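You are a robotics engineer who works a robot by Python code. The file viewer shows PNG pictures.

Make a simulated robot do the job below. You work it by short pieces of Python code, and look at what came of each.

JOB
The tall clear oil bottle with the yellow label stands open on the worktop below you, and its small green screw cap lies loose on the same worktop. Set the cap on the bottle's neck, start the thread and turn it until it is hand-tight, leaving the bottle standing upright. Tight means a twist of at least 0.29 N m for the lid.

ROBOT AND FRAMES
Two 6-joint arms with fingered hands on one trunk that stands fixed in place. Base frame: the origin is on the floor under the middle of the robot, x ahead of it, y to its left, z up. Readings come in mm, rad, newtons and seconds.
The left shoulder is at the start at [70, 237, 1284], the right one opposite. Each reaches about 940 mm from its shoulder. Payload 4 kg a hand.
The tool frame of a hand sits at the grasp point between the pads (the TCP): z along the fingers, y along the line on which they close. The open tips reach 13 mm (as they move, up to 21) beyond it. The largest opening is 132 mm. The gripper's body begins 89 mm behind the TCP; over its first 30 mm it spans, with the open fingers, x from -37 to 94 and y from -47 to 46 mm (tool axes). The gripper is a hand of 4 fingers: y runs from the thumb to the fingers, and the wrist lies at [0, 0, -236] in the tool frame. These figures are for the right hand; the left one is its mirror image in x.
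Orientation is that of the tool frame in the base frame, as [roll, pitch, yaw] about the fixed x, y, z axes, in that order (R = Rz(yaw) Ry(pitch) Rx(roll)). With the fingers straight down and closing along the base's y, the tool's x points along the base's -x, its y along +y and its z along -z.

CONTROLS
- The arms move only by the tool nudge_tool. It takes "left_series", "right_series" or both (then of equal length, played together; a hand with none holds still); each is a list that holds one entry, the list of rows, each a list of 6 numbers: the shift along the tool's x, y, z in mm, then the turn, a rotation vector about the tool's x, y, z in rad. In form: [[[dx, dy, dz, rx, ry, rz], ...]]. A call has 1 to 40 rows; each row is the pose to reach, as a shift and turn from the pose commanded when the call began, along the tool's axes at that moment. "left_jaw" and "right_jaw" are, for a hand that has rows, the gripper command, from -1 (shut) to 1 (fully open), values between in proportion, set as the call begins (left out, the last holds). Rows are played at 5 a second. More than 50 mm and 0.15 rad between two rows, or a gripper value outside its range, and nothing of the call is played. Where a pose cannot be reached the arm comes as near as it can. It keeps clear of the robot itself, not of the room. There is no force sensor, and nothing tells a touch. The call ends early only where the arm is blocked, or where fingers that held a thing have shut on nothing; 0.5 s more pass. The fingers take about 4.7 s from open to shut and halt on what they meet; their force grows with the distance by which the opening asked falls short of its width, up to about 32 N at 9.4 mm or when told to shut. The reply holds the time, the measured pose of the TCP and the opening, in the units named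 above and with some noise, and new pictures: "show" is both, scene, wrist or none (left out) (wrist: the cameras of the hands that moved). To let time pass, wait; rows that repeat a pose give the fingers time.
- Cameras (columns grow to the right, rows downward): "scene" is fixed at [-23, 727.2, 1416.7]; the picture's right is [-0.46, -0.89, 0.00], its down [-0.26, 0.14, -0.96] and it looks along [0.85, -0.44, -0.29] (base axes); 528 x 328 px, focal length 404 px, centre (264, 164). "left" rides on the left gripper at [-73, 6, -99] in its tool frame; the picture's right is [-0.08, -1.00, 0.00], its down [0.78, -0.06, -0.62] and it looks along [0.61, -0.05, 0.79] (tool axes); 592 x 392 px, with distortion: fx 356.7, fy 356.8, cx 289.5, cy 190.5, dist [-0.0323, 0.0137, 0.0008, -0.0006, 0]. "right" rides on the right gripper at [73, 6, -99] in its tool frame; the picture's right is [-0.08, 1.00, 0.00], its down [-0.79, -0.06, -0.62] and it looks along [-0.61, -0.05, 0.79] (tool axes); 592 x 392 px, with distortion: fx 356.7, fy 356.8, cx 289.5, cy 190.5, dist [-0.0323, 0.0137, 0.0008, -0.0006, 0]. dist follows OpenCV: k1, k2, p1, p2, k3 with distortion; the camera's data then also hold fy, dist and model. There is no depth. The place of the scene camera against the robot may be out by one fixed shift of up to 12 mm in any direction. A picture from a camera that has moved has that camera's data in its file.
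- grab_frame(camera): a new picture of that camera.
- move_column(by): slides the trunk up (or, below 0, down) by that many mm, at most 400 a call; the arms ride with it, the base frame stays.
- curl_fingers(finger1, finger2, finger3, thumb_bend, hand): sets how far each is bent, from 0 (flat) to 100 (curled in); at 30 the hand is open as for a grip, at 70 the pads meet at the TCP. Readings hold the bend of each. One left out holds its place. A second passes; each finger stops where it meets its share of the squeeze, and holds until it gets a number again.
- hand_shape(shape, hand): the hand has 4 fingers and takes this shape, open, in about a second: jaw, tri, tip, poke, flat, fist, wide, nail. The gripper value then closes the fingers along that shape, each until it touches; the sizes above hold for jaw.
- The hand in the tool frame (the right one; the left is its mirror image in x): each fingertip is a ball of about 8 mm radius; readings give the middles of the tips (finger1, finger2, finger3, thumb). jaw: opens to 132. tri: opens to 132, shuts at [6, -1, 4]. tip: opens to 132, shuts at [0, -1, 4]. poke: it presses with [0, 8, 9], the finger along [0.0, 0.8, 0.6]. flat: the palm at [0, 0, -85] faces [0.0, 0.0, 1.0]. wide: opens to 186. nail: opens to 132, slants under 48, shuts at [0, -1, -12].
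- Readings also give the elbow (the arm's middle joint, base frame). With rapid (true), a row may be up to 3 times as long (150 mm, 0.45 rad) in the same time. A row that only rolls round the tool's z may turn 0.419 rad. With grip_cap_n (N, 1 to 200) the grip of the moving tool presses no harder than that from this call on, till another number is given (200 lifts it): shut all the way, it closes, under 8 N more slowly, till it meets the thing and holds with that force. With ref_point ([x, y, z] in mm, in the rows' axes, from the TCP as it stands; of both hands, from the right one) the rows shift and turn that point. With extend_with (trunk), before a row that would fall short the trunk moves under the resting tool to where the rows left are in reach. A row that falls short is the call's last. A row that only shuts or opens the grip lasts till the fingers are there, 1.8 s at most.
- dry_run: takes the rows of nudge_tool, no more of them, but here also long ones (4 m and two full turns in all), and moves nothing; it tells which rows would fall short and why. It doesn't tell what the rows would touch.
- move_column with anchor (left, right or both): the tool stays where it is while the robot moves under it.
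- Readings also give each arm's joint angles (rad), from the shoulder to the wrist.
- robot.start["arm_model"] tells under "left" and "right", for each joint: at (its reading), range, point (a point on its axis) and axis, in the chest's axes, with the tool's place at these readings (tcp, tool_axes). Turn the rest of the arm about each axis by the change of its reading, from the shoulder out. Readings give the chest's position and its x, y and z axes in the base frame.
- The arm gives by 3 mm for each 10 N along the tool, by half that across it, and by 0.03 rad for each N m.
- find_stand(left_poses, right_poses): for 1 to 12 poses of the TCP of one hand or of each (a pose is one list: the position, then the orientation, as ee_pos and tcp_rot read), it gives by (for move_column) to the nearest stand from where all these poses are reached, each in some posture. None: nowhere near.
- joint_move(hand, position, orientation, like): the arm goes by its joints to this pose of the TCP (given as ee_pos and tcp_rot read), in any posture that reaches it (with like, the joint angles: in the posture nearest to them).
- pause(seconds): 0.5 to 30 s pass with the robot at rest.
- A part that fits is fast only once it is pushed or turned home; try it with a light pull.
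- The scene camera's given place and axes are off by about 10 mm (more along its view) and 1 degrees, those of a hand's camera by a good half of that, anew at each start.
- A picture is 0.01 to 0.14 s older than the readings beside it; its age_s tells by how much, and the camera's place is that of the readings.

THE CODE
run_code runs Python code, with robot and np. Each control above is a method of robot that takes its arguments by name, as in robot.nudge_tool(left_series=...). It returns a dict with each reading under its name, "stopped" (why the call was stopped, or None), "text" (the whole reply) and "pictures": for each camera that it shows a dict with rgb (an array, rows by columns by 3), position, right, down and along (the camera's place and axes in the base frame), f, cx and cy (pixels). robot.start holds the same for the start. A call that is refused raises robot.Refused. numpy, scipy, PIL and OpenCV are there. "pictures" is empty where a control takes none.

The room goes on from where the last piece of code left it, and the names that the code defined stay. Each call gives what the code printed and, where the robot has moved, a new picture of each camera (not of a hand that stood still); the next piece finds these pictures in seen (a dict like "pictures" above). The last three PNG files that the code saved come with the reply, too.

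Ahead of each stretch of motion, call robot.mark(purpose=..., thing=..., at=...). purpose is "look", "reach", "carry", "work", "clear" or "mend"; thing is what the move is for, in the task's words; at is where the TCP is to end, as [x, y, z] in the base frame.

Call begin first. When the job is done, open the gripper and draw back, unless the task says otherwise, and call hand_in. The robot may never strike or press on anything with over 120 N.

Request:
begin()

```text
The code runs in /workdir/runs/start0.
time_s: 0.0
left_ee_pos: [340.2, 413.6, 1320.8]
left_tcp_rot: [3.141, 0.0, -3.141]
left_width: 131.6
left_shape: jaw
left_bend: [30.0, 30.0, 30.0, 30.0]
left_fingertips: [[-22.6, 74.0, 4.8], [-0.2, 74.5, 4.9], [22.4, 74.4, 4.6], [-0.4, -76.6, 4.0]]
left_joint angles: [0.384, 2.288, 0.0, 2.033, -0.775, 1.634, -1.229]
left_elbow: [11.0, 508.8, 1513.9]
right_ee_pos: [666.3, 35.6, 1302.5]
right_tcp_rot: [3.141, 0.001, -3.141]
right_width: 132.0
right_shape: jaw
right_bend: [30.0, 30.0, 30.0, 30.0]
right_fingertips: [[23.1, 74.7, 4.6], [0.0, 74.2, 4.9], [-22.7, 73.6, 5.0], [-0.5, -74.8, 4.0]]
right_joint angles: [1.906, -0.4, 0.0, 0.133, 0.141, -2.011, -1.131]
right_elbow: [371.2, -99.4, 1423.0]
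trunk travel left (down, up): [-766.0, 174.0]
chest position: [0.7, 0.4, 1284.0]
chest axes: [[1.0, -0.0001, -0.0003], [0.0001, 1.0, -0.0001], [0.0003, 0.0001, 1.0]]
at 0 s; pictures: scene, right, left
```

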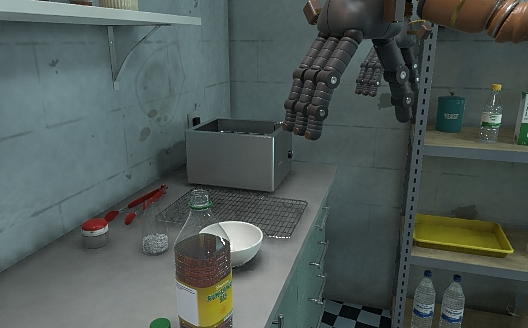

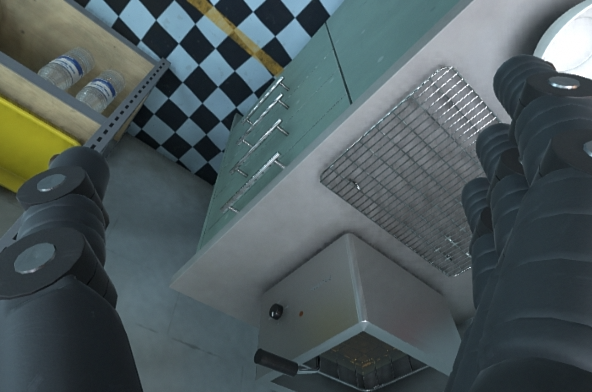

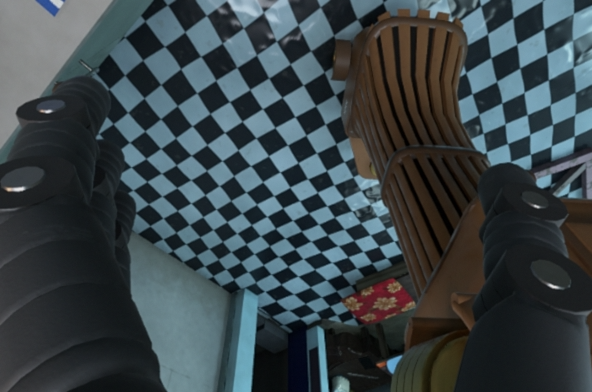

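```python
import json, pprint
from PIL import Image
s=robot.start
for k,v in s.items():
    if k not in('pictures','text'): print(k, v)
for n,p in s['pictures'].items():
    print(n,{k:v for k,v in p.items() if k!='rgb'})
im=Image.fromarray(s['pictures']['scene']['rgb'])
im.resize((1584,984),Image.LANCZOS).save('a.png')
im.crop((120,170,290,328)).resize((1190,1106),Image.LANCZOS).save('b.png')
```

```text
stopped None
time_s 0.0
left_ee_pos [340.2, 413.6, 1320.8]
left_tcp_rot [3.141, 0.0, -3.141]
left_width 131.6
left_shape jaw
left_bend [30.0, 30.0, 30.0, 30.0]
left_fingertips [[-22.6, 74.0, 4.8], [-0.2, 74.5, 4.9], [22.4, 74.4, 4.6], [-0.4, -76.6, 4.0]]
left_joint angles [0.384, 2.288, 0.0, 2.033, -0.775, 1.634, -1.229]
left_elbow [11.0, 508.8, 1513.9]
right_ee_pos [666.3, 35.6, 1302.5]
right_tcp_rot [3.141, 0.001, -3.141]
right_width 132.0
right_shape jaw
right_bend [30.0, 30.0, 30.0, 30.0]
right_fingertips [[23.1, 74.7, 4.6], [0.0, 74.2, 4.9], [-22.7, 73.6, 5.0], [-0.5, -74.8, 4.0]]
right_joint angles [1.906, -0.4, 0.0, 0.133, 0.141, -2.011, -1.131]
right_elbow [371.2, -99.4, 1423.0]
trunk travel left (down, up) [-766.0, 174.0]
chest position [0.7, 0.4, 1284.0]
chest axes [[1.0, -0.0001, -0.0003], [0.0001, 1.0, -0.0001], [0.0003, 0.0001, 1.0]]
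arm_model {'left': {'at': [0.38345, 2.289, 0.0, 2.03261, -0.77493, 1.63345, -1.22801], 'range': [[-1.15192, 2.96706], [-0.40143, 2.56563], [0.0, 0.0], [0.03491, 2.51327], [-2.86234, 2.86234], [-2.00713, 2.00713], [-3.00197, 3.00197]], 'point': [[69.6, 163.6, 0.3], [69.6, 236.5, 0.3], [43.1, 317.5, 65.9], [10.3, 506.4, 230.7], [119.1, 490.8, 259.9], [337.4, 412.8, 274.6], [337.5, 412.8, 219.6]], 'axis': [[0.0, -1.0, -0.0001], [0.9273, -0.0001, 0.3744], [0.0, 0.0, 0.0], [0.2819, 0.6581, -0.6982], [-0.9399, 0.3355, -0.0633], [0.3362, 0.9418, 0.0002], [-0.0007, 0.0, 1.0]], 'slides': [False, False, False, False, False, False, False], 'tcp': [337.6, 412.8, 38.3], 'tool_axes': [[-1.0, 0.0001, -0.0007], [0.0001, 1.0, 0.0], [0.0007, 0.0, -1.0]]}, 'right': {'at': [1.9059, -0.39968, 0.0, 0.13265, 0.1419, -2.0101, -1.13062], 'range': [[-1.15192, 2.96706], [-0.40143, 2.56563], [0.0, 0.0], [0.03491, 2.51327], [-2.86234, 2.86234], [-2.00713, 2.00713], [-3.00197, 3.00197]], 'point': [[69.6, -164.0, 0.3], [69.6, -236.9, 0.2], [163.1, -195.1, 32.8], [371.1, -97.5, 138.4], [474.4, -53.7, 156.9], [664.6, 35.9, 255.8], [664.6, 35.9, 200.8]], 'axis': [[0.0, -1.0, -0.0001], [0.3291, 0.0001, -0.9443], [0.0, 0.0, 0.0], [0.3674, -0.9212, 0.1279], [0.8187, 0.3856, 0.4255], [0.4261, -0.9047, -0.0001], [0.0002, 0.0002, -1.0]], 'slides': [False, False, False, False, False, False, False], 'tcp': [664.6, 35.9, 19.4], 'tool_axes': [[-1.0, 0.0, -0.0002], [0.0, 1.0, 0.0002], [0.0002, 0.0002, -1.0]]}}
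scene {'position': array([ -23. ,  727.2, 1416.7]), 'right': array([-0.4637, -0.886 ,  0.    ]), 'down': array([-0.2608,  0.1365, -0.9557]), 'along': array([ 0.8467, -0.4432, -0.2943]), 'f': 404.1, 'cx': 264.0, 'cy': 164.0, 'age_s': 0.047}
right {'position': array([ 590.7,   41.5, 1401.6]), 'right': array([7.73e-02, 9.97e-01, 5.00e-04]), 'down': array([ 0.7855, -0.0612,  0.6159]), 'along': array([ 0.614 , -0.0472, -0.7879]), 'f': 356.7, 'cx': 289.5, 'cy': 190.5, 'fy': 356.8, 'dist': array([-0.0323,  0.0137,  0.0008, -0.0006,  0.    ]), 'model': 'radial', 'age_s': 0.04}
left {'position': array([ 411. ,  418. , 1418.8]), 'right': array([ 0.0757, -0.9971, -0.    ]), 'down': array([-0.7851, -0.0596,  0.6165]), 'along': array([-0.6147, -0.0467, -0.7874]), 'f': 356.7, 'cx': 289.5, 'cy': 190.5, 'fy': 356.8, 'dist': array([-0.0323,  0.0137,  0.0008, -0.0006,  0.    ]), 'model': 'radial', 'age_s': 0.033}
at 0 s; pictures: a.png, b.png
```

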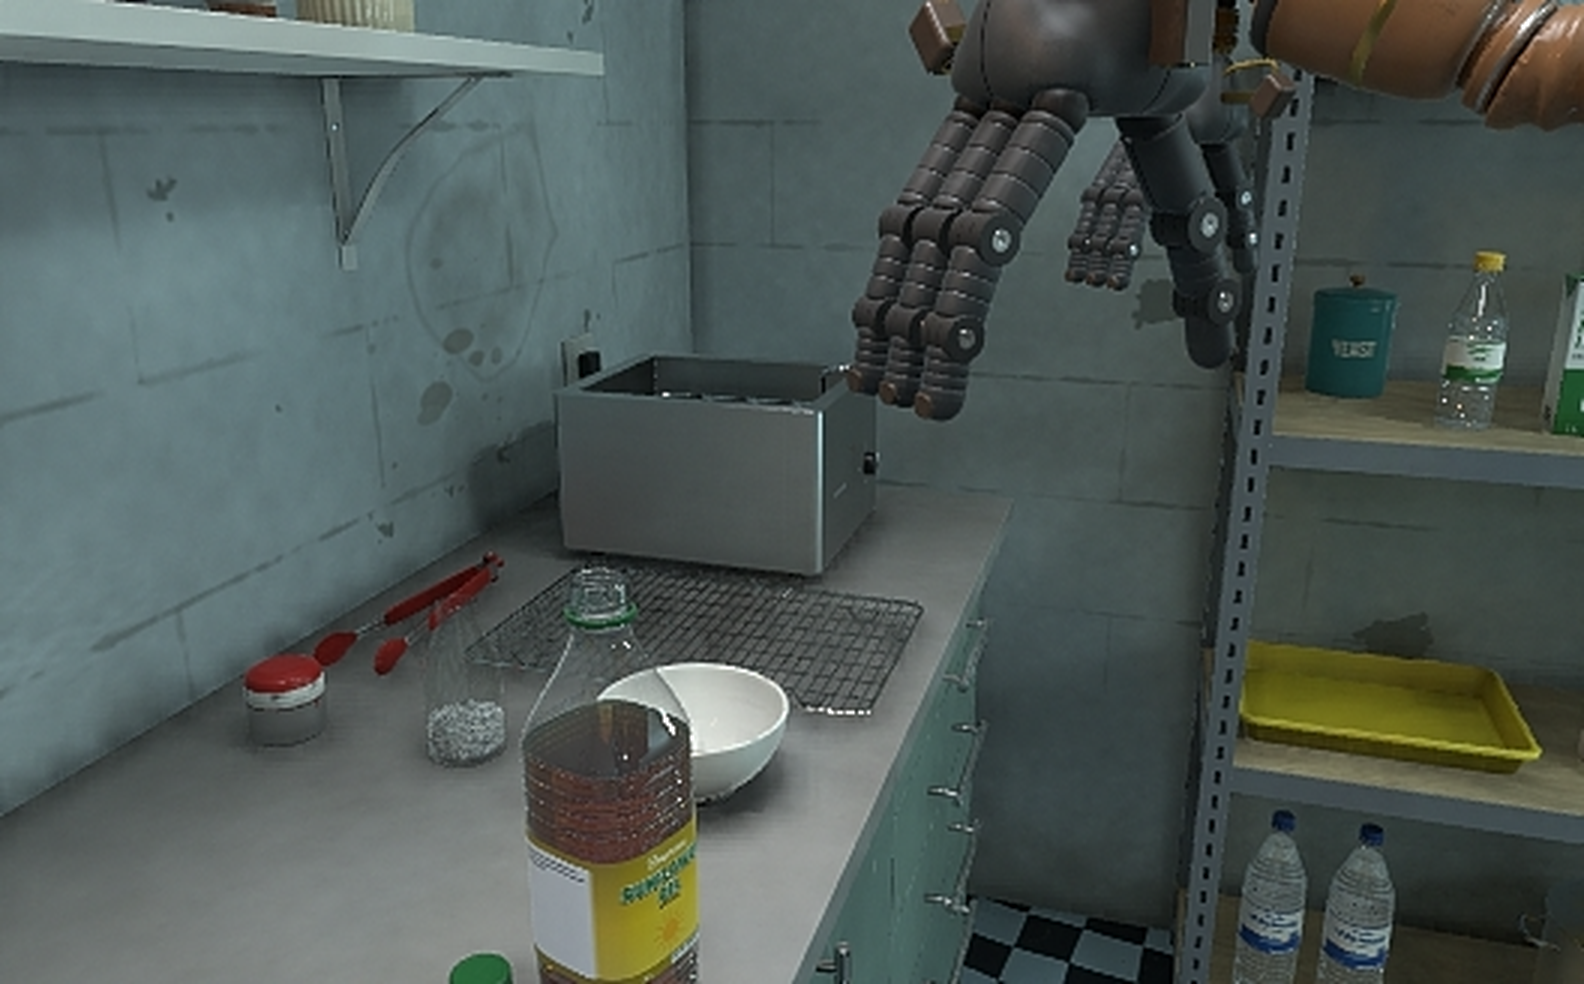

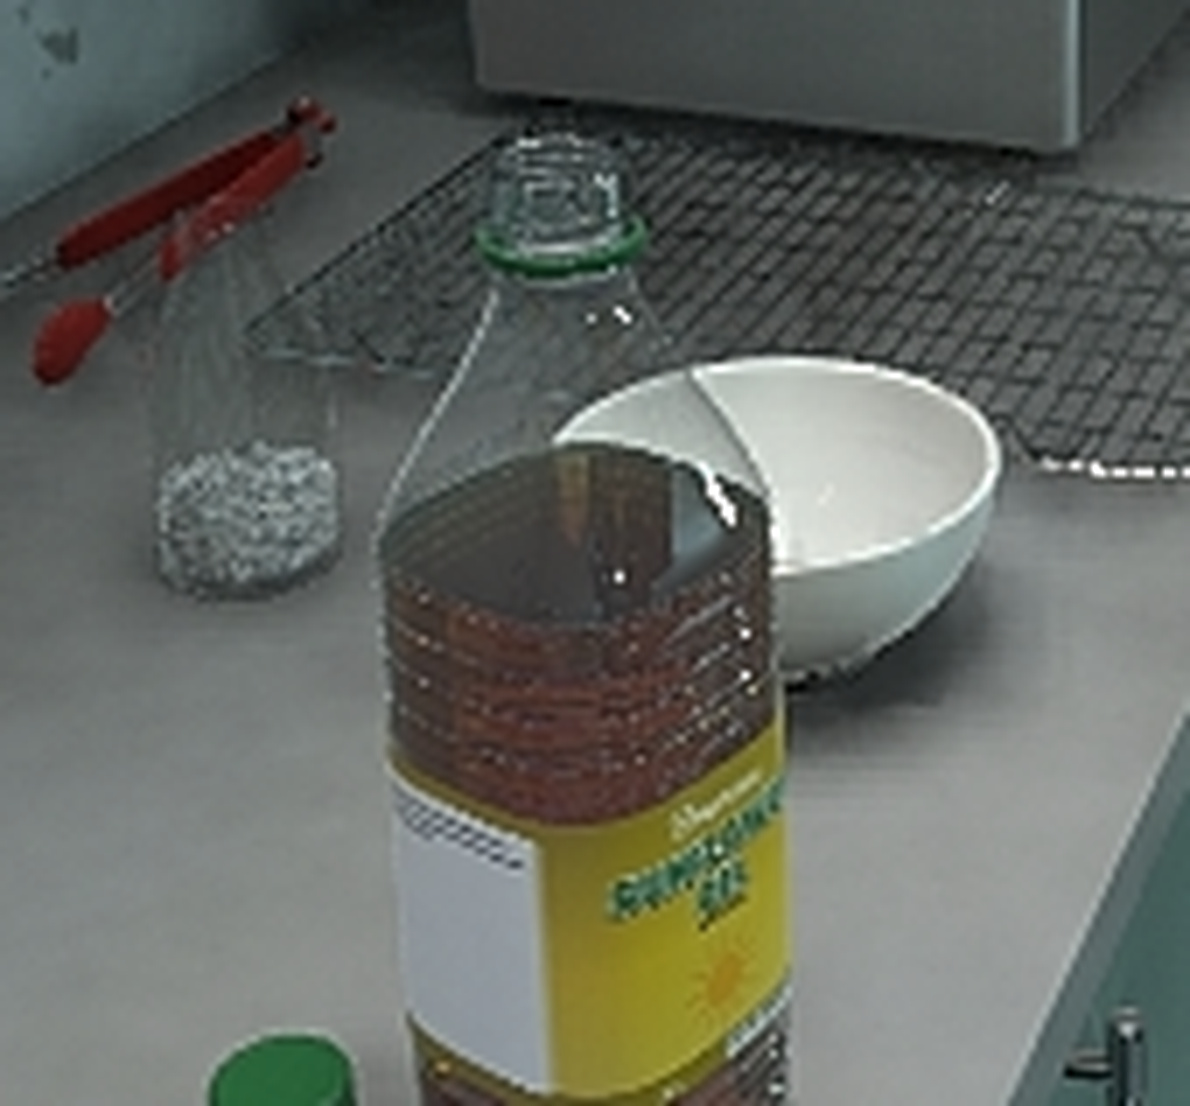

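```python
import cv2
from scipy.spatial.transform import Rotation as Rot
np.set_printoptions(precision=3,suppress=True)
def ray(p,u,v):
    f=p['f'];fy=p.get('fy',f)
    if 'dist' in p:
        K=np.array([[f,0,p['cx']],[0,fy,p['cy']],[0,0,1.]])
        x,y=cv2.undistortPoints(np.array([[[u,v]]],float),K,np.array(p['dist'],float))[0,0]
    else: x,y=(u-p['cx'])/f,(v-p['cy'])/fy
    d=np.array(p['along'])+x*np.array(p['right'])+y*np.array(p['down'])
    return np.array(p['position'],float),d/np.linalg.norm(d)
def proj(p,X):
    X=np.atleast_2d(np.array(X,float))-p['position']
    c=np.stack([X@p['right'],X@p['down'],X@p['along']],1)
    f=p['f'];fy=p.get('fy',f)
    K=np.array([[f,0,p['cx']],[0,fy,p['cy']],[0,0,1.]])
    return cv2.projectPoints(c,np.zeros(3),np.zeros(3),K,np.array(p.get('dist',np.zeros(5)),float))[0][:,0]
def tri(rs):
    A=np.zeros((3,3));b=np.zeros(3)
    for o,d in rs:
        M=np.eye(3)-np.outer(d,d);A+=M;b+=M@o
    X=np.linalg.solve(A,b)
    return X,[round(float(np.linalg.norm(np.cross(X-o,d))),1) for o,d in rs]
def onz(p,u,v,z):
    o,d=ray(p,u,v);return o+d*(z-o[2])/d[2]
P0=s['pictures'];S=P0['scene'];R0=P0['right'];L0=P0['left']
for a,b in [((307.3,201.3),(320,180)),((289.5,237.5),(450,65)),((337.3,167.7),(170,287)),((273.5,191),(349,232)),((273.5,136),(364,322))]:
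    print(tri([ray(S,*a),ray(R0,*b)]))
Image.fromarray(R0['rgb']).resize((1776,1176),Image.LANCZOS).save('a.png')
Image.fromarray(L0['rgb']).resize((1776,1176),Image.LANCZOS).save('b.png')
```

```text
(array([940.556,  67.344, 936.027]), [4.7, 4.7])
(array([763.202, 240.824, 936.82 ]), [2.2, 2.2])
(array([1227.204, -270.355,  914.116]), [5.8, 5.8])
(array([1064.89 ,  117.91 ,  935.627]), [5.5, 5.5])
(array([1070.124,  116.481, 1118.019]), [7.2, 7.2])
at 0 s; pictures: a.png, b.png
```

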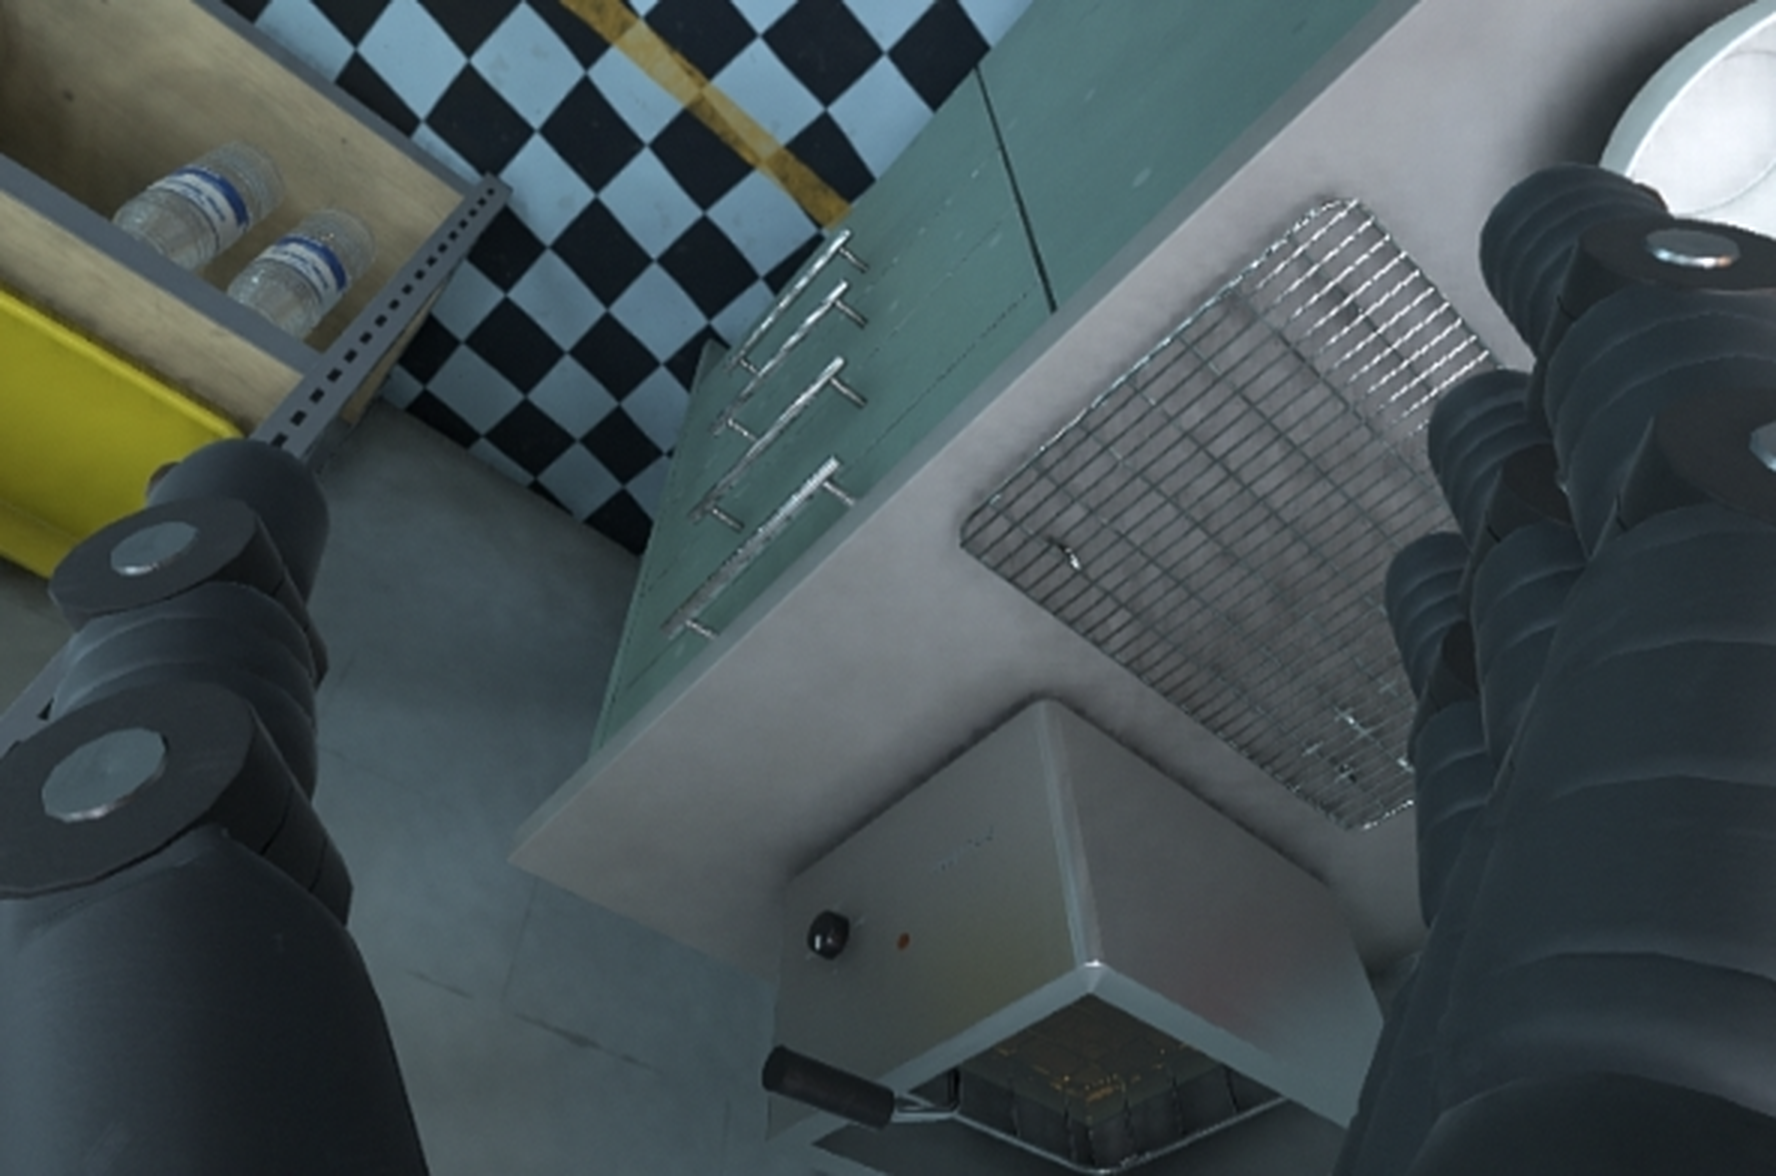

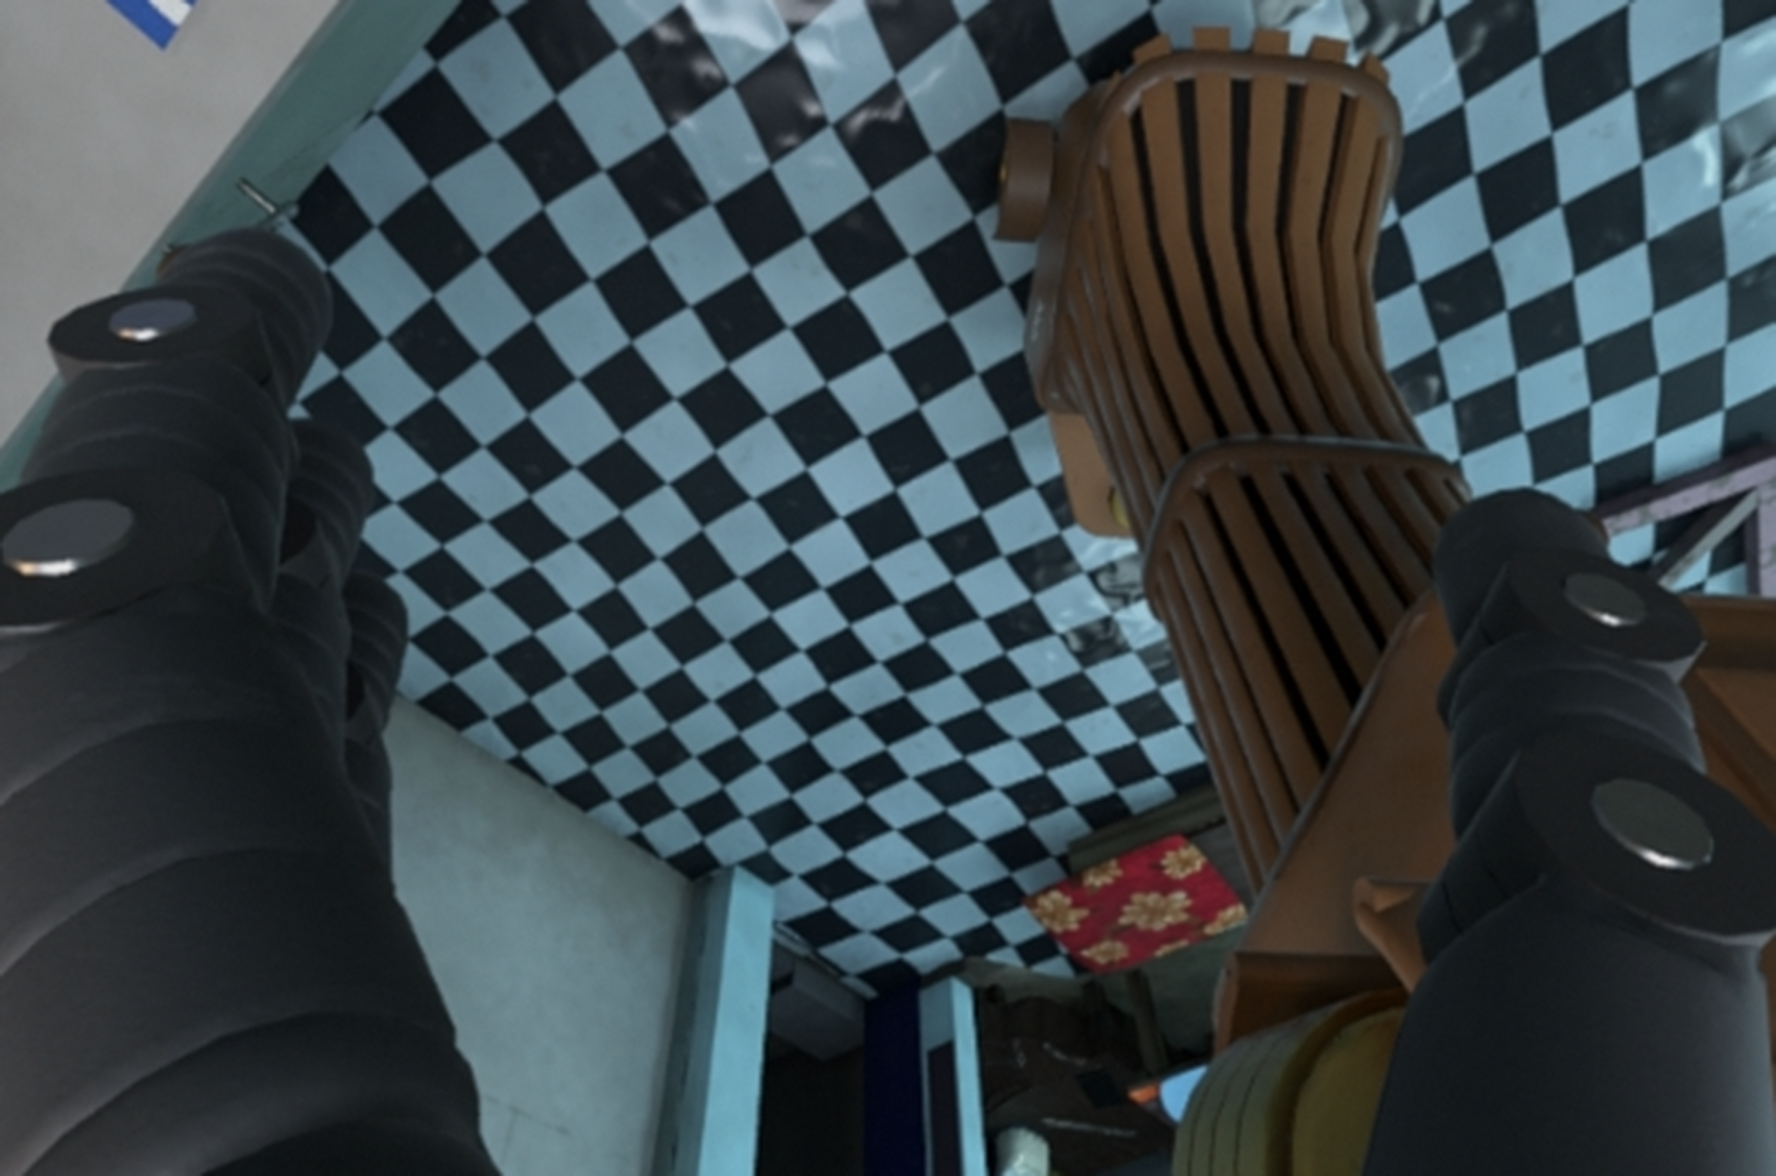

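```python
for z in (915,925,935):
    c=onz(S,160.3,324,z); d=(c-S['position'])@S['along']; print('cap',c,d,21*d/404)
for z in (1150,1170,1190,1200,1220):
    c=onz(S,200,193,z); d=(c-S['position'])@S['along']; print('neck',c,d,'ring',25*d/404, 'body',56*(d+30)/404)
for uv in [(337.3,167.7),(265,328),(300,252)]: print('edge',onz(S,*uv,915))
for uv in [(170,287),(472,0)]: print('edgeR',onz(R0,*uv,915))
for uv in [(114,0),(0,148)]: print('edgeL',onz(L0,*uv,915))
print('blue',onz(L0,55,15,915))
for uv in [(0,272),(185,164)]: print('wall',onz(S,*uv,915))
print('bowl',onz(S,231,237,975), 'small bottle', onz(S,155,248,915),'jar',onz(S,95,241,915))
```

```text
cap [620.202 606.538 915.   ] 745.7265335716726 38.76301288367605
cap [607.381 608.943 925.   ] 730.8625404767619 37.990379579237626
cap [594.561 611.348 935.   ] 715.9985473818512 37.2177462747992
neck [ 639.495  511.801 1150.   ] 734.8888313627516 ring 45.475794019972255 body 106.02419444632201
neck [ 589.814  527.954 1170.   ] 679.779057732249 ring 42.06553575075799 body 98.38521592328203
neck [ 540.133  544.107 1190.   ] 624.6692841017465 ring 38.65527748154371 body 90.74623740024208
neck [ 515.292  552.183 1200.   ] 597.1143972864952 ring 36.95014834693659 body 86.9267481387221
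neck [ 465.612  568.336 1220.   ] 542.0046236559926 ring 33.53989007772232 body 79.28776961568215
edge [1235.513 -270.507  915.   ]
edge [521.024 440.375 915.   ]
edge [724.523 235.501 915.   ]
edgeR [1218.806 -271.488  915.   ]
edgeR [689.547 260.282 915.   ]
edgeL [308.986 634.848 915.   ]
edgeL [ 71.165 874.712 915.   ]
blue [285.768 716.252 915.   ]
wall [962.597 884.274 915.   ]
wall [1574.925  266.941  915.   ]
bowl [769.177 399.729 975.   ] small bottle [910.831 548.242 915.   ] jar [1020.543  678.07   915.   ]
at 0 s; pictures: none, as the robot has not moved
```

```python
from scipy.optimize import least_squares
AM=s['arm_model']
def fk(side,q,chest=(0.7,0.4,1284.)):
    m=AM[side];R=np.eye(3);t=np.zeros(3);pts=[]
    for i in range(7):
        p=np.array(m['point'][i]);a=np.array(m['axis'][i])
        pts.append(R@p+t)
        if np.linalg.norm(a)<.5: continue
        Ri=Rot.from_rotvec(a/np.linalg.norm(a)*(q[i]-m['at'][i])).as_matrix()
        t=R@(p-Ri@p)+t;R=R@Ri
    c=np.array(chest)
    return R@np.array(m['tcp'])+t+c,R@np.array(m['tool_axes']).T,np.array(pts)+c
IDX=[0,1,3,4,5,6]
def ik(side,p,R,q0,cz=1284.):
    rg=np.array(AM[side]['range'])[IDX]
    def full(x):
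        q=np.zeros(7);q[IDX]=x;return q
    def f(x):
        pp,RR,_=fk(side,full(x),(0.7,0.4,cz))
        return np.r_[pp-p,200*Rot.from_matrix(RR@R.T).as_rotvec()]
    r=least_squares(f,np.clip(np.array(q0)[IDX],rg[:,0]+1e-4,rg[:,1]-1e-4),bounds=(rg[:,0],rg[:,1]))
    q=full(r.x);return q,np.linalg.norm(r.fun),fk(side,q,(0.7,0.4,cz))[2]
def Rdown(az,tilt=0):
    # tool x toward azimuth az (deg); tilt>0 leans the fingers toward +x tool
    a=np.radians(az);x=np.array([np.cos(a),np.sin(a),0]);z=np.array([0,0,-1.])
    return np.stack([x,np.cross(z,x),z],1)@Rot.from_rotvec([0,np.radians(tilt),0]).as_matrix()
qL=np.array(s['left_joint angles']);qR=np.array(s['right_joint angles'])
B=np.array([530,547.]);ZT=915
def botclear(a,b,B=B,top=1195):
    best=1e9
    prof=[(z,np.interp(z,[ZT,top-75,top-25,top],[47,47,19,17])) for z in np.linspace(ZT,top,30)]
    for t in np.linspace(0,1,40):
        P=a+(b-a)*t;r=np.linalg.norm(P[:2]-B)
        best=min(best,min(np.hypot(max(r-rr,0),P[2]-z) for z,rr in prof))
    return round(best)
for cz in (1200,1284,1350,1400,1450):
  for az,tilt in ((-45,0),(-55,10),(-55,20),(-55,30),(-80,20),(125,20)):
    p=np.array([605,608,932.]);q,e,pts=ik('left',p,Rdown(az,tilt),[1,1,0,1,-.7,1.5,0.5],cz)
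    print(cz,az,tilt,q,round(e,1),'elb',pts[3].round(),'wr',pts[5].round(),botclear(pts[3],pts[5]),botclear(pts[5],p))
```

```text
1200 -45 0 [ 0.938  0.69   0.     0.947 -2.721  1.969  0.37 ] 0.0 elb [ 312.  465. 1062.] wr [ 605.  608. 1168.] 0 50
1200 -55 10 [ 0.904  0.763  0.     0.937 -2.481  1.915  0.22 ] 0.0 elb [ 293.  485. 1065.] wr [ 581.  642. 1165.] 18 50
1200 -55 20 [ 0.867  0.827  0.     0.904 -2.252  1.848  0.218] 0.0 elb [ 276.  501. 1067.] wr [ 559.  674. 1154.] 48 50
1200 -55 30 [ 0.834  0.878  0.     0.846 -2.039  1.781  0.184] 0.0 elb [ 261.  513. 1070.] wr [ 537.  705. 1137.] 78 50
1200 -80 20 [ 1.118  0.745  0.     0.559 -2.501  1.917 -0.361] 0.0 elb [ 321.  480. 1113.] wr [ 591.  688. 1154.] 33 50
1200 125 20 [ 0.827  0.668  0.     1.138 -2.862  2.007 -2.929] 41.0 elb [ 299.  459. 1033.] wr [ 599.  565. 1160.] 0 28
1284 -45 0 [ 0.835  0.664  0.     0.872 -2.703  1.8    0.366] 0.0 elb [ 301.  458. 1118.] wr [ 605.  608. 1168.] 0 50
1284 -55 10 [ 0.803  0.732  0.     0.857 -2.472  1.749  0.181] 0.0 elb [ 284.  476. 1122.] wr [ 581.  642. 1165.] 26 50
1284 -55 20 [ 0.777  0.788  0.     0.808 -2.254  1.69   0.141] 0.0 elb [ 270.  491. 1126.] wr [ 559.  674. 1154.] 53 50
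1284 -55 30 [ 0.768  0.827  0.     0.72  -2.056  1.64   0.065] 0.0 elb [ 262.  501. 1132.] wr [ 537.  705. 1137.] 78 50
1284 -80 20 [ 1.114  0.71   0.     0.331 -2.54   1.709 -0.472] 0.0 elb [ 328.  470. 1192.] wr [ 591.  688. 1154.] 44 50
1284 125 20 [ 0.738  0.634  0.     1.054 -2.862  1.862 -2.908] 39.0 elb [ 288.  449. 1092.] wr [ 602.  565. 1165.] 1 31
1350 -45 0 [ 0.809  0.627  0.     0.735 -2.723  1.642  0.334] 0.0 elb [ 302.  447. 1173.] wr [ 605.  608. 1168.] 3 50
1350 -55 10 [ 0.783  0.688  0.     0.714 -2.5    1.599  0.116] 0.0 elb [ 288.  465. 1176.] wr [ 581.  642. 1165.] 30 50
1350 -55 20 [ 0.778  0.736  0.     0.64  -2.294  1.552  0.038] 0.0 elb [ 279.  478. 1183.] wr [ 559.  674. 1154.] 56 50
1350 -55 30 [ 0.819  0.765  0.     0.484 -2.122  1.514 -0.094] 0.0 elb [ 281.  485. 1197.] wr [ 537.  705. 1137.] 78 50
1350 -80 20 [ 1.097  0.683  0.     0.178 -2.542  1.524 -0.542] 8.5 elb [ 332.  463. 1251.] wr [ 581.  679. 1157.] 49 50
1350 125 20 [ 0.693  0.603  0.     0.948 -2.862  1.713 -2.907] 41.2 elb [ 283.  440. 1143.] wr [ 601.  568. 1167.] 3 30
1400 -45 0 [ 0.843  0.591  0.     0.547 -2.76   1.488  0.288] 0.0 elb [ 313.  437. 1226.] wr [ 605.  608. 1168.] 1 50
1400 -55 10 [ 0.83   0.647  0.     0.51  -2.545  1.454  0.034] 0.0 elb [ 303.  453. 1230.] wr [ 581.  642. 1165.] 32 50
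1400 -55 20 [ 0.883  0.687  0.     0.352 -2.365  1.401 -0.106] 0.0 elb [ 304.  464. 1249.] wr [ 559.  674. 1154.] 59 50
1400 -55 30 [ 0.939  0.719  0.     0.178 -2.195  1.358 -0.266] 5.8 elb [ 306.  473. 1266.] wr [ 532.  698. 1139.] 79 50
1400 -80 20 [ 1.014  0.665  0.     0.178 -2.496  1.417 -0.558] 18.6 elb [ 326.  458. 1278.] wr [ 571.  669. 1161.] 49 50
1400 125 20 [ 0.677  0.578  0.     0.841 -2.862  1.584 -2.917] 44.8 elb [ 283.  433. 1186.] wr [ 597.  570. 1169.] 2 28
1450 -45 0 [ 0.981  0.552  0.     0.178 -2.829  1.23   0.209] 4.4 elb [ 341.  425. 1307.] wr [ 600.  604. 1169.] 6 45
1450 -55 10 [ 0.952  0.606  0.     0.178 -2.602  1.228 -0.082] 6.0 elb [ 328.  441. 1305.] wr [ 575.  636. 1166.] 27 49
1450 -55 20 [ 0.911  0.653  0.     0.178 -2.373  1.232 -0.194] 11.1 elb [ 314.  455. 1301.] wr [ 547.  662. 1158.] 58 49
1450 -55 30 [ 0.86   0.691  0.     0.178 -2.148  1.244 -0.294] 19.2 elb [ 300.  465. 1294.] wr [ 519.  683. 1145.] 79 48
1450 -80 20 [ 0.935  0.642  0.     0.178 -2.454  1.304 -0.572] 30.9 elb [ 320.  452. 1305.] wr [ 558.  656. 1166.] 49 49
1450 125 20 [ 0.68   0.552  0.     0.706 -2.862  1.437 -2.939] 49.8 elb [ 286.  425. 1233.] wr [ 590.  572. 1172.] 0 25
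at 0 s; pictures: none, as the robot has not moved
```

```python
rng=np.random.default_rng(0)
def allik(side,p,R,cz,n=14,tol=2):
    rg=np.array(AM[side]['range']);out=[]
    for i in range(n):
        q,e,pts=ik(side,np.array(p,float),R,rng.uniform(rg[:,0],rg[:,1]),cz)
        if e<tol and not any(np.abs(q-o[0]).max()<.05 for o in out): out.append((q,e,pts))
    return out
for cz in (1000,1100,1200,1284,1400):
  for nm,p,az,tilt in (('cap',[605,608,932.],-45,0),('cap',[605,608,932.],-55,20),('neck',[530,547,1192.],0,0)):
    for q,e,pts in allik('left',p,Rdown(az,tilt),cz):
        print(nm,cz,az,tilt,q,round(e,1),'elb',pts[3].round(),'wr',pts[5].round(),botclear(pts[3],pts[5]))
```

```text
cap 1000 -45 0 [-0.81   2.506  0.     0.772 -0.424  1.463  0.343] 0.0 elb [ 301.  450. 1177.] wr [ 605.  608. 1168.] 4
cap 1000 -45 0 [-0.811  2.506  0.     0.771  2.718 -1.464 -2.799] 0.0 elb [ 301.  450. 1176.] wr [ 605.  608. 1168.] 4
cap 1000 -55 20 [-0.769  2.37   0.     0.761 -0.177  1.444  0.037] 0.0 elb [ 271.  487. 1163.] wr [ 559.  674. 1154.] 56
cap 1100 -45 0 [-0.887  2.46   0.     0.925  2.707 -1.241 -2.769] 0.0 elb [ 306.  463. 1252.] wr [ 605.  608. 1168.] 6
cap 1100 -55 20 [-0.857  2.317  0.     0.899 -0.163  1.233 -0.012] 0.0 elb [ 275.  500. 1236.] wr [ 559.  674. 1154.] 67
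neck 1100 0 0 [-0.387  2.565  0.     1.001 -0.532  1.672  1.271] 0.0 elb [ 213.  432. 1367.] wr [ 530.  547. 1428.] 227
neck 1100 0 0 [-0.387  2.565  0.     1.001  2.61  -1.672 -1.871] 0.0 elb [ 213.  432. 1367.] wr [ 530.  547. 1428.] 226
cap 1200 -45 0 [ 0.938  0.69   0.     0.947 -2.721  1.969  0.37 ] 0.0 elb [ 312.  465. 1062.] wr [ 605.  608. 1168.] 0
cap 1200 -45 0 [-1.058  2.452  0.     0.947 -0.365  1.063  0.346] 0.0 elb [ 327.  465. 1309.] wr [ 605.  608. 1168.] 12
cap 1200 -45 0 [ 0.938  0.689  0.     0.946  0.42  -1.969 -2.771] 0.0 elb [ 312.  465. 1062.] wr [ 605.  608. 1168.] 0
cap 1200 -55 20 [ 0.867  0.827  0.     0.904 -2.252  1.848  0.218] 0.0 elb [ 276.  501. 1067.] wr [ 559.  674. 1154.] 48
cap 1200 -55 20 [-1.057  2.315  0.     0.904 -0.028  1.082 -0.124] 0.0 elb [ 297.  501. 1292.] wr [ 559.  674. 1154.] 72
cap 1200 -55 20 [ 0.868  0.827  0.     0.903  0.889 -1.848 -2.924] 0.0 elb [ 276.  501. 1067.] wr [ 559.  674. 1154.] 48
neck 1200 0 0 [-0.362  2.452  0.     1.277 -0.644  1.441  1.384] 0.0 elb [ 197.  465. 1448.] wr [ 530.  547. 1428.] 233
neck 1200 0 0 [-0.363  2.452  0.     1.277  2.498 -1.441 -1.758] 0.0 elb [ 198.  465. 1448.] wr [ 530.  547. 1428.] 233
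cap 1284 -45 0 [ 0.835  0.664  0.     0.872 -2.703  1.8    0.366] 0.0 elb [ 301.  458. 1118.] wr [ 605.  608. 1168.] 0
cap 1284 -55 20 [ 0.778  0.787  0.     0.807  0.887 -1.69  -3.001] 0.0 elb [ 270.  491. 1126.] wr [ 559.  674. 1154.] 53
cap 1284 -55 20 [ 0.777  0.788  0.     0.808 -2.254  1.69   0.141] 0.0 elb [ 270.  491. 1126.] wr [ 559.  674. 1154.] 53
neck 1284 0 0 [-0.411  2.365  0.     1.415 -0.737  1.274  1.456] 0.0 elb [ 201.  488. 1506.] wr [ 530.  547. 1428.] 233
neck 1284 0 0 [-0.412  2.365  0.     1.414  2.405 -1.274 -1.685] 0.0 elb [ 201.  488. 1506.] wr [ 530.  547. 1428.] 233
cap 1400 -45 0 [ 0.844  0.59   0.     0.546  0.381 -1.487 -2.854] 0.0 elb [ 314.  436. 1226.] wr [ 605.  608. 1168.] 1
cap 1400 -45 0 [ 0.843  0.591  0.     0.547 -2.76   1.488  0.288] 0.0 elb [ 313.  437. 1226.] wr [ 605.  608. 1168.] 1
cap 1400 -55 20 [ 0.883  0.687  0.     0.352 -2.365  1.401 -0.106] 0.0 elb [ 304.  464. 1249.] wr [ 559.  674. 1154.] 59
cap 1400 -55 20 [ 0.933  0.682  0.     0.272  0.752 -1.38   3.002] 1.2 elb [ 313.  463. 1260.] wr [ 560.  676. 1154.] 59
cap 1400 -55 20 [ 1.082  0.675  0.     0.035 -2.463  1.29  -0.226] 0.6 elb [ 332.  461. 1296.] wr [ 559.  675. 1154.] 57
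neck 1400 0 0 [-0.578  2.295  0.     1.499 -0.813  1.042  1.508] 0.0 elb [ 226.  505. 1582.] wr [ 530.  547. 1428.] 233
neck 1400 0 0 [-0.578  2.296  0.     1.499  2.329 -1.041 -1.633] 0.0 elb [ 226.  505. 1582.] wr [ 530.  547. 1428.] 233
at 0 s; pictures: none, as the robot has not moved
```

```python
def onplane(p,u,v,n,c):
    o,d=ray(p,u,v);n=np.array(n,float);return o+d*(c-o@n)/(d@n)
bb=onplane(S,116,89,[1,1,0],1845);print('bracket',bb)
print('bracket tip',onplane(S,171,25,[1,-1,0],bb[0]-bb[1]))
def Rrpy(r): return Rot.from_euler('xyz',r).as_matrix()
cmd={'left':[np.array(s['left_ee_pos']),Rdown(180)],'right':[np.array(s['right_ee_pos']),Rdown(180)]}
def rows_of(side,poses):
    p0,R0_=cmd[side]
    return [[*map(float,R0_.T@(p-p0)),*map(float,Rot.from_matrix(R0_.T@R).as_rotvec())] for p,R in poses]
def ease(n):
    t=np.arange(1,n+1)/n;return 0.5*t+0.5*(3*t*t-2*t**3)
def line(side,p1,R1,step=35,rstep=.11,start=None):
    p0,R0_=start or cmd[side];p1=np.array(p1,float);rv=Rot.from_matrix(R0_.T@R1).as_rotvec()
    n=int(max(1,np.ceil(np.linalg.norm(p1-p0)/step),np.ceil(np.linalg.norm(rv)/rstep)))
    return [(p0+(p1-p0)*t,R0_@Rot.from_rotvec(rv*t).as_matrix()) for t in ease(n)]
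log=[]
def go(side,poses,jaw=None,show='both',**kw):
    a={side+'_series':[rows_of(side,poses)]}
    if jaw is not None:a[side+'_jaw']=jaw
    r=robot.nudge_tool(show=show,**a,**kw)
    cmd[side]=[poses[-1][0].copy(),poses[-1][1].copy()]
    log.append(r);rep(r,side);return r
def rep(r,side='left'):
    e=np.array(r[side+'_ee_pos'])-cmd[side][0];er=Rot.from_matrix(cmd[side][1].T@Rrpy(r[side+'_tcp_rot'])).as_rotvec()
    print('t',r['time_s'],'stopped',r['stopped'],'pos',r[side+'_ee_pos'],'err',e.round(1),er.round(4),'w',r[side+'_width'],'\n q',r[side+'_joint angles'],'chest',r.get('chest position'),'\n tips',r[side+'_fingertips'],r[side+'_bend'])
ps=line('left',[565,665,1290],Rdown(272))
print(len(ps));print(robot.dry_run(left_series=[rows_of('left',ps)])['text'])
q=qL
for p,R in ps:
    q,e,pts=ik('left',p,R,q);print(q,round(e,1))
def camat(p,R):
    RL=Rrpy(s['left_tcp_rot']);c={k:v for k,v in L0.items() if k!='rgb'}
    c['position']=p+R@np.array([-73,6,-99.])
    for k in('right','down','along'):c[k]=R@RL.T@L0[k]
    return c
print(proj(camat(*ps[-1]),[[605,608,930],[530,547,1195],[530,547,915]]))
g=robot.grab_frame(camera='scene');print(g['text'],g.keys())
print(robot.find_stand(right_poses=[[530,547,1050,*Rot.from_matrix(np.stack([[0,0,1.],np.cross([.5,.866,0],[0,0,1.]),[.5,.866,0]],1)).as_euler('xyz')]])['text'])
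```

```text
bracket [1296.237  548.763 1271.854]
bracket tip [1152.187  404.713 1455.496]
15
every row is in reach
left fingertips at the last pose, as now bent (base frame): [[488.0, 685.0, 1286.0], [489.0, 662.0, 1286.0], [490.0, 639.0, 1286.0], [639.0, 667.0, 1287.0]]
[ 0.351  2.277  0.     1.998 -0.798  1.631 -1.186] 0.0
[ 0.316  2.266  0.     1.953 -0.82   1.632 -1.133] 0.0
[ 0.271  2.259  0.     1.898 -0.841  1.628 -1.076] 0.0
[ 0.217  2.258  0.     1.831 -0.856  1.62  -1.015] 0.0
[ 0.153  2.265  0.     1.754 -0.863  1.606 -0.954] 0.0
[ 0.08   2.278  0.     1.667 -0.86   1.589 -0.894] 0.0
[-0.001  2.296  0.     1.569 -0.845  1.571 -0.836] 0.0
[-0.089  2.318  0.     1.463 -0.82   1.556 -0.78 ] 0.0
[-0.183  2.341  0.     1.347 -0.784  1.546 -0.729] 0.0
[-0.281  2.365  0.     1.222 -0.739  1.545 -0.683] 0.0
[-0.384  2.388  0.     1.088 -0.687  1.553 -0.643] 0.0
[-0.491  2.41   0.     0.945 -0.629  1.573 -0.611] 0.0
[-0.602  2.43   0.     0.791 -0.568  1.607 -0.588] 0.0
[-0.719  2.448  0.     0.623 -0.504  1.656 -0.577] 0.0
[-0.852  2.464  0.     0.425 -0.431  1.729 -0.582] 0.0
[[316.39   48.972]
 [226.466 226.971]
 [254.874  84.76 ]]
taken dict_keys(['stopped', 'text', 'taken', 'pictures'])
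by: None
at 0 s; pictures: scene
```

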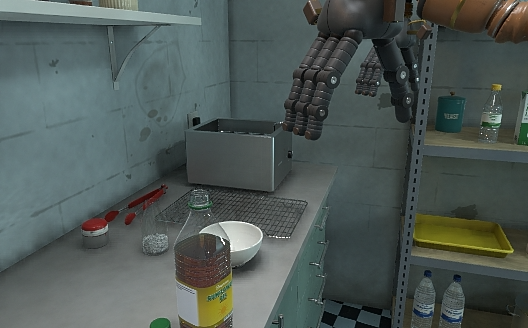

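```python
robot.mark(purpose='reach',thing='small green screw cap',at=[565,665,1290])
r1=go('left',ps)
P1=r1['pictures']
Image.fromarray(P1['left']['rgb']).resize((1776,1176),Image.LANCZOS).save('a.png')
Image.fromarray(P1['scene']['rgb']).resize((1584,984),Image.LANCZOS).save('b.png')
```

```text
t 3.6 stopped None pos [563.5, 665.5, 1292.3] err [-1.5  0.5  2.3] [ 0.    -0.004  0.003] w 131.6 
 q [-0.845, 2.463, 0.0, 0.431, -0.44, 1.728, -0.585] chest [-1.0, 0.7, 1284.6] 
 tips [[-22.6, 74.0, 4.8], [-0.2, 74.5, 4.9], [22.4, 74.4, 4.6], [-0.4, -76.6, 4.0]] [30.0, 30.0, 30.0, 30.0]
at 4 s; pictures: scene, left, a.png, b.png
```

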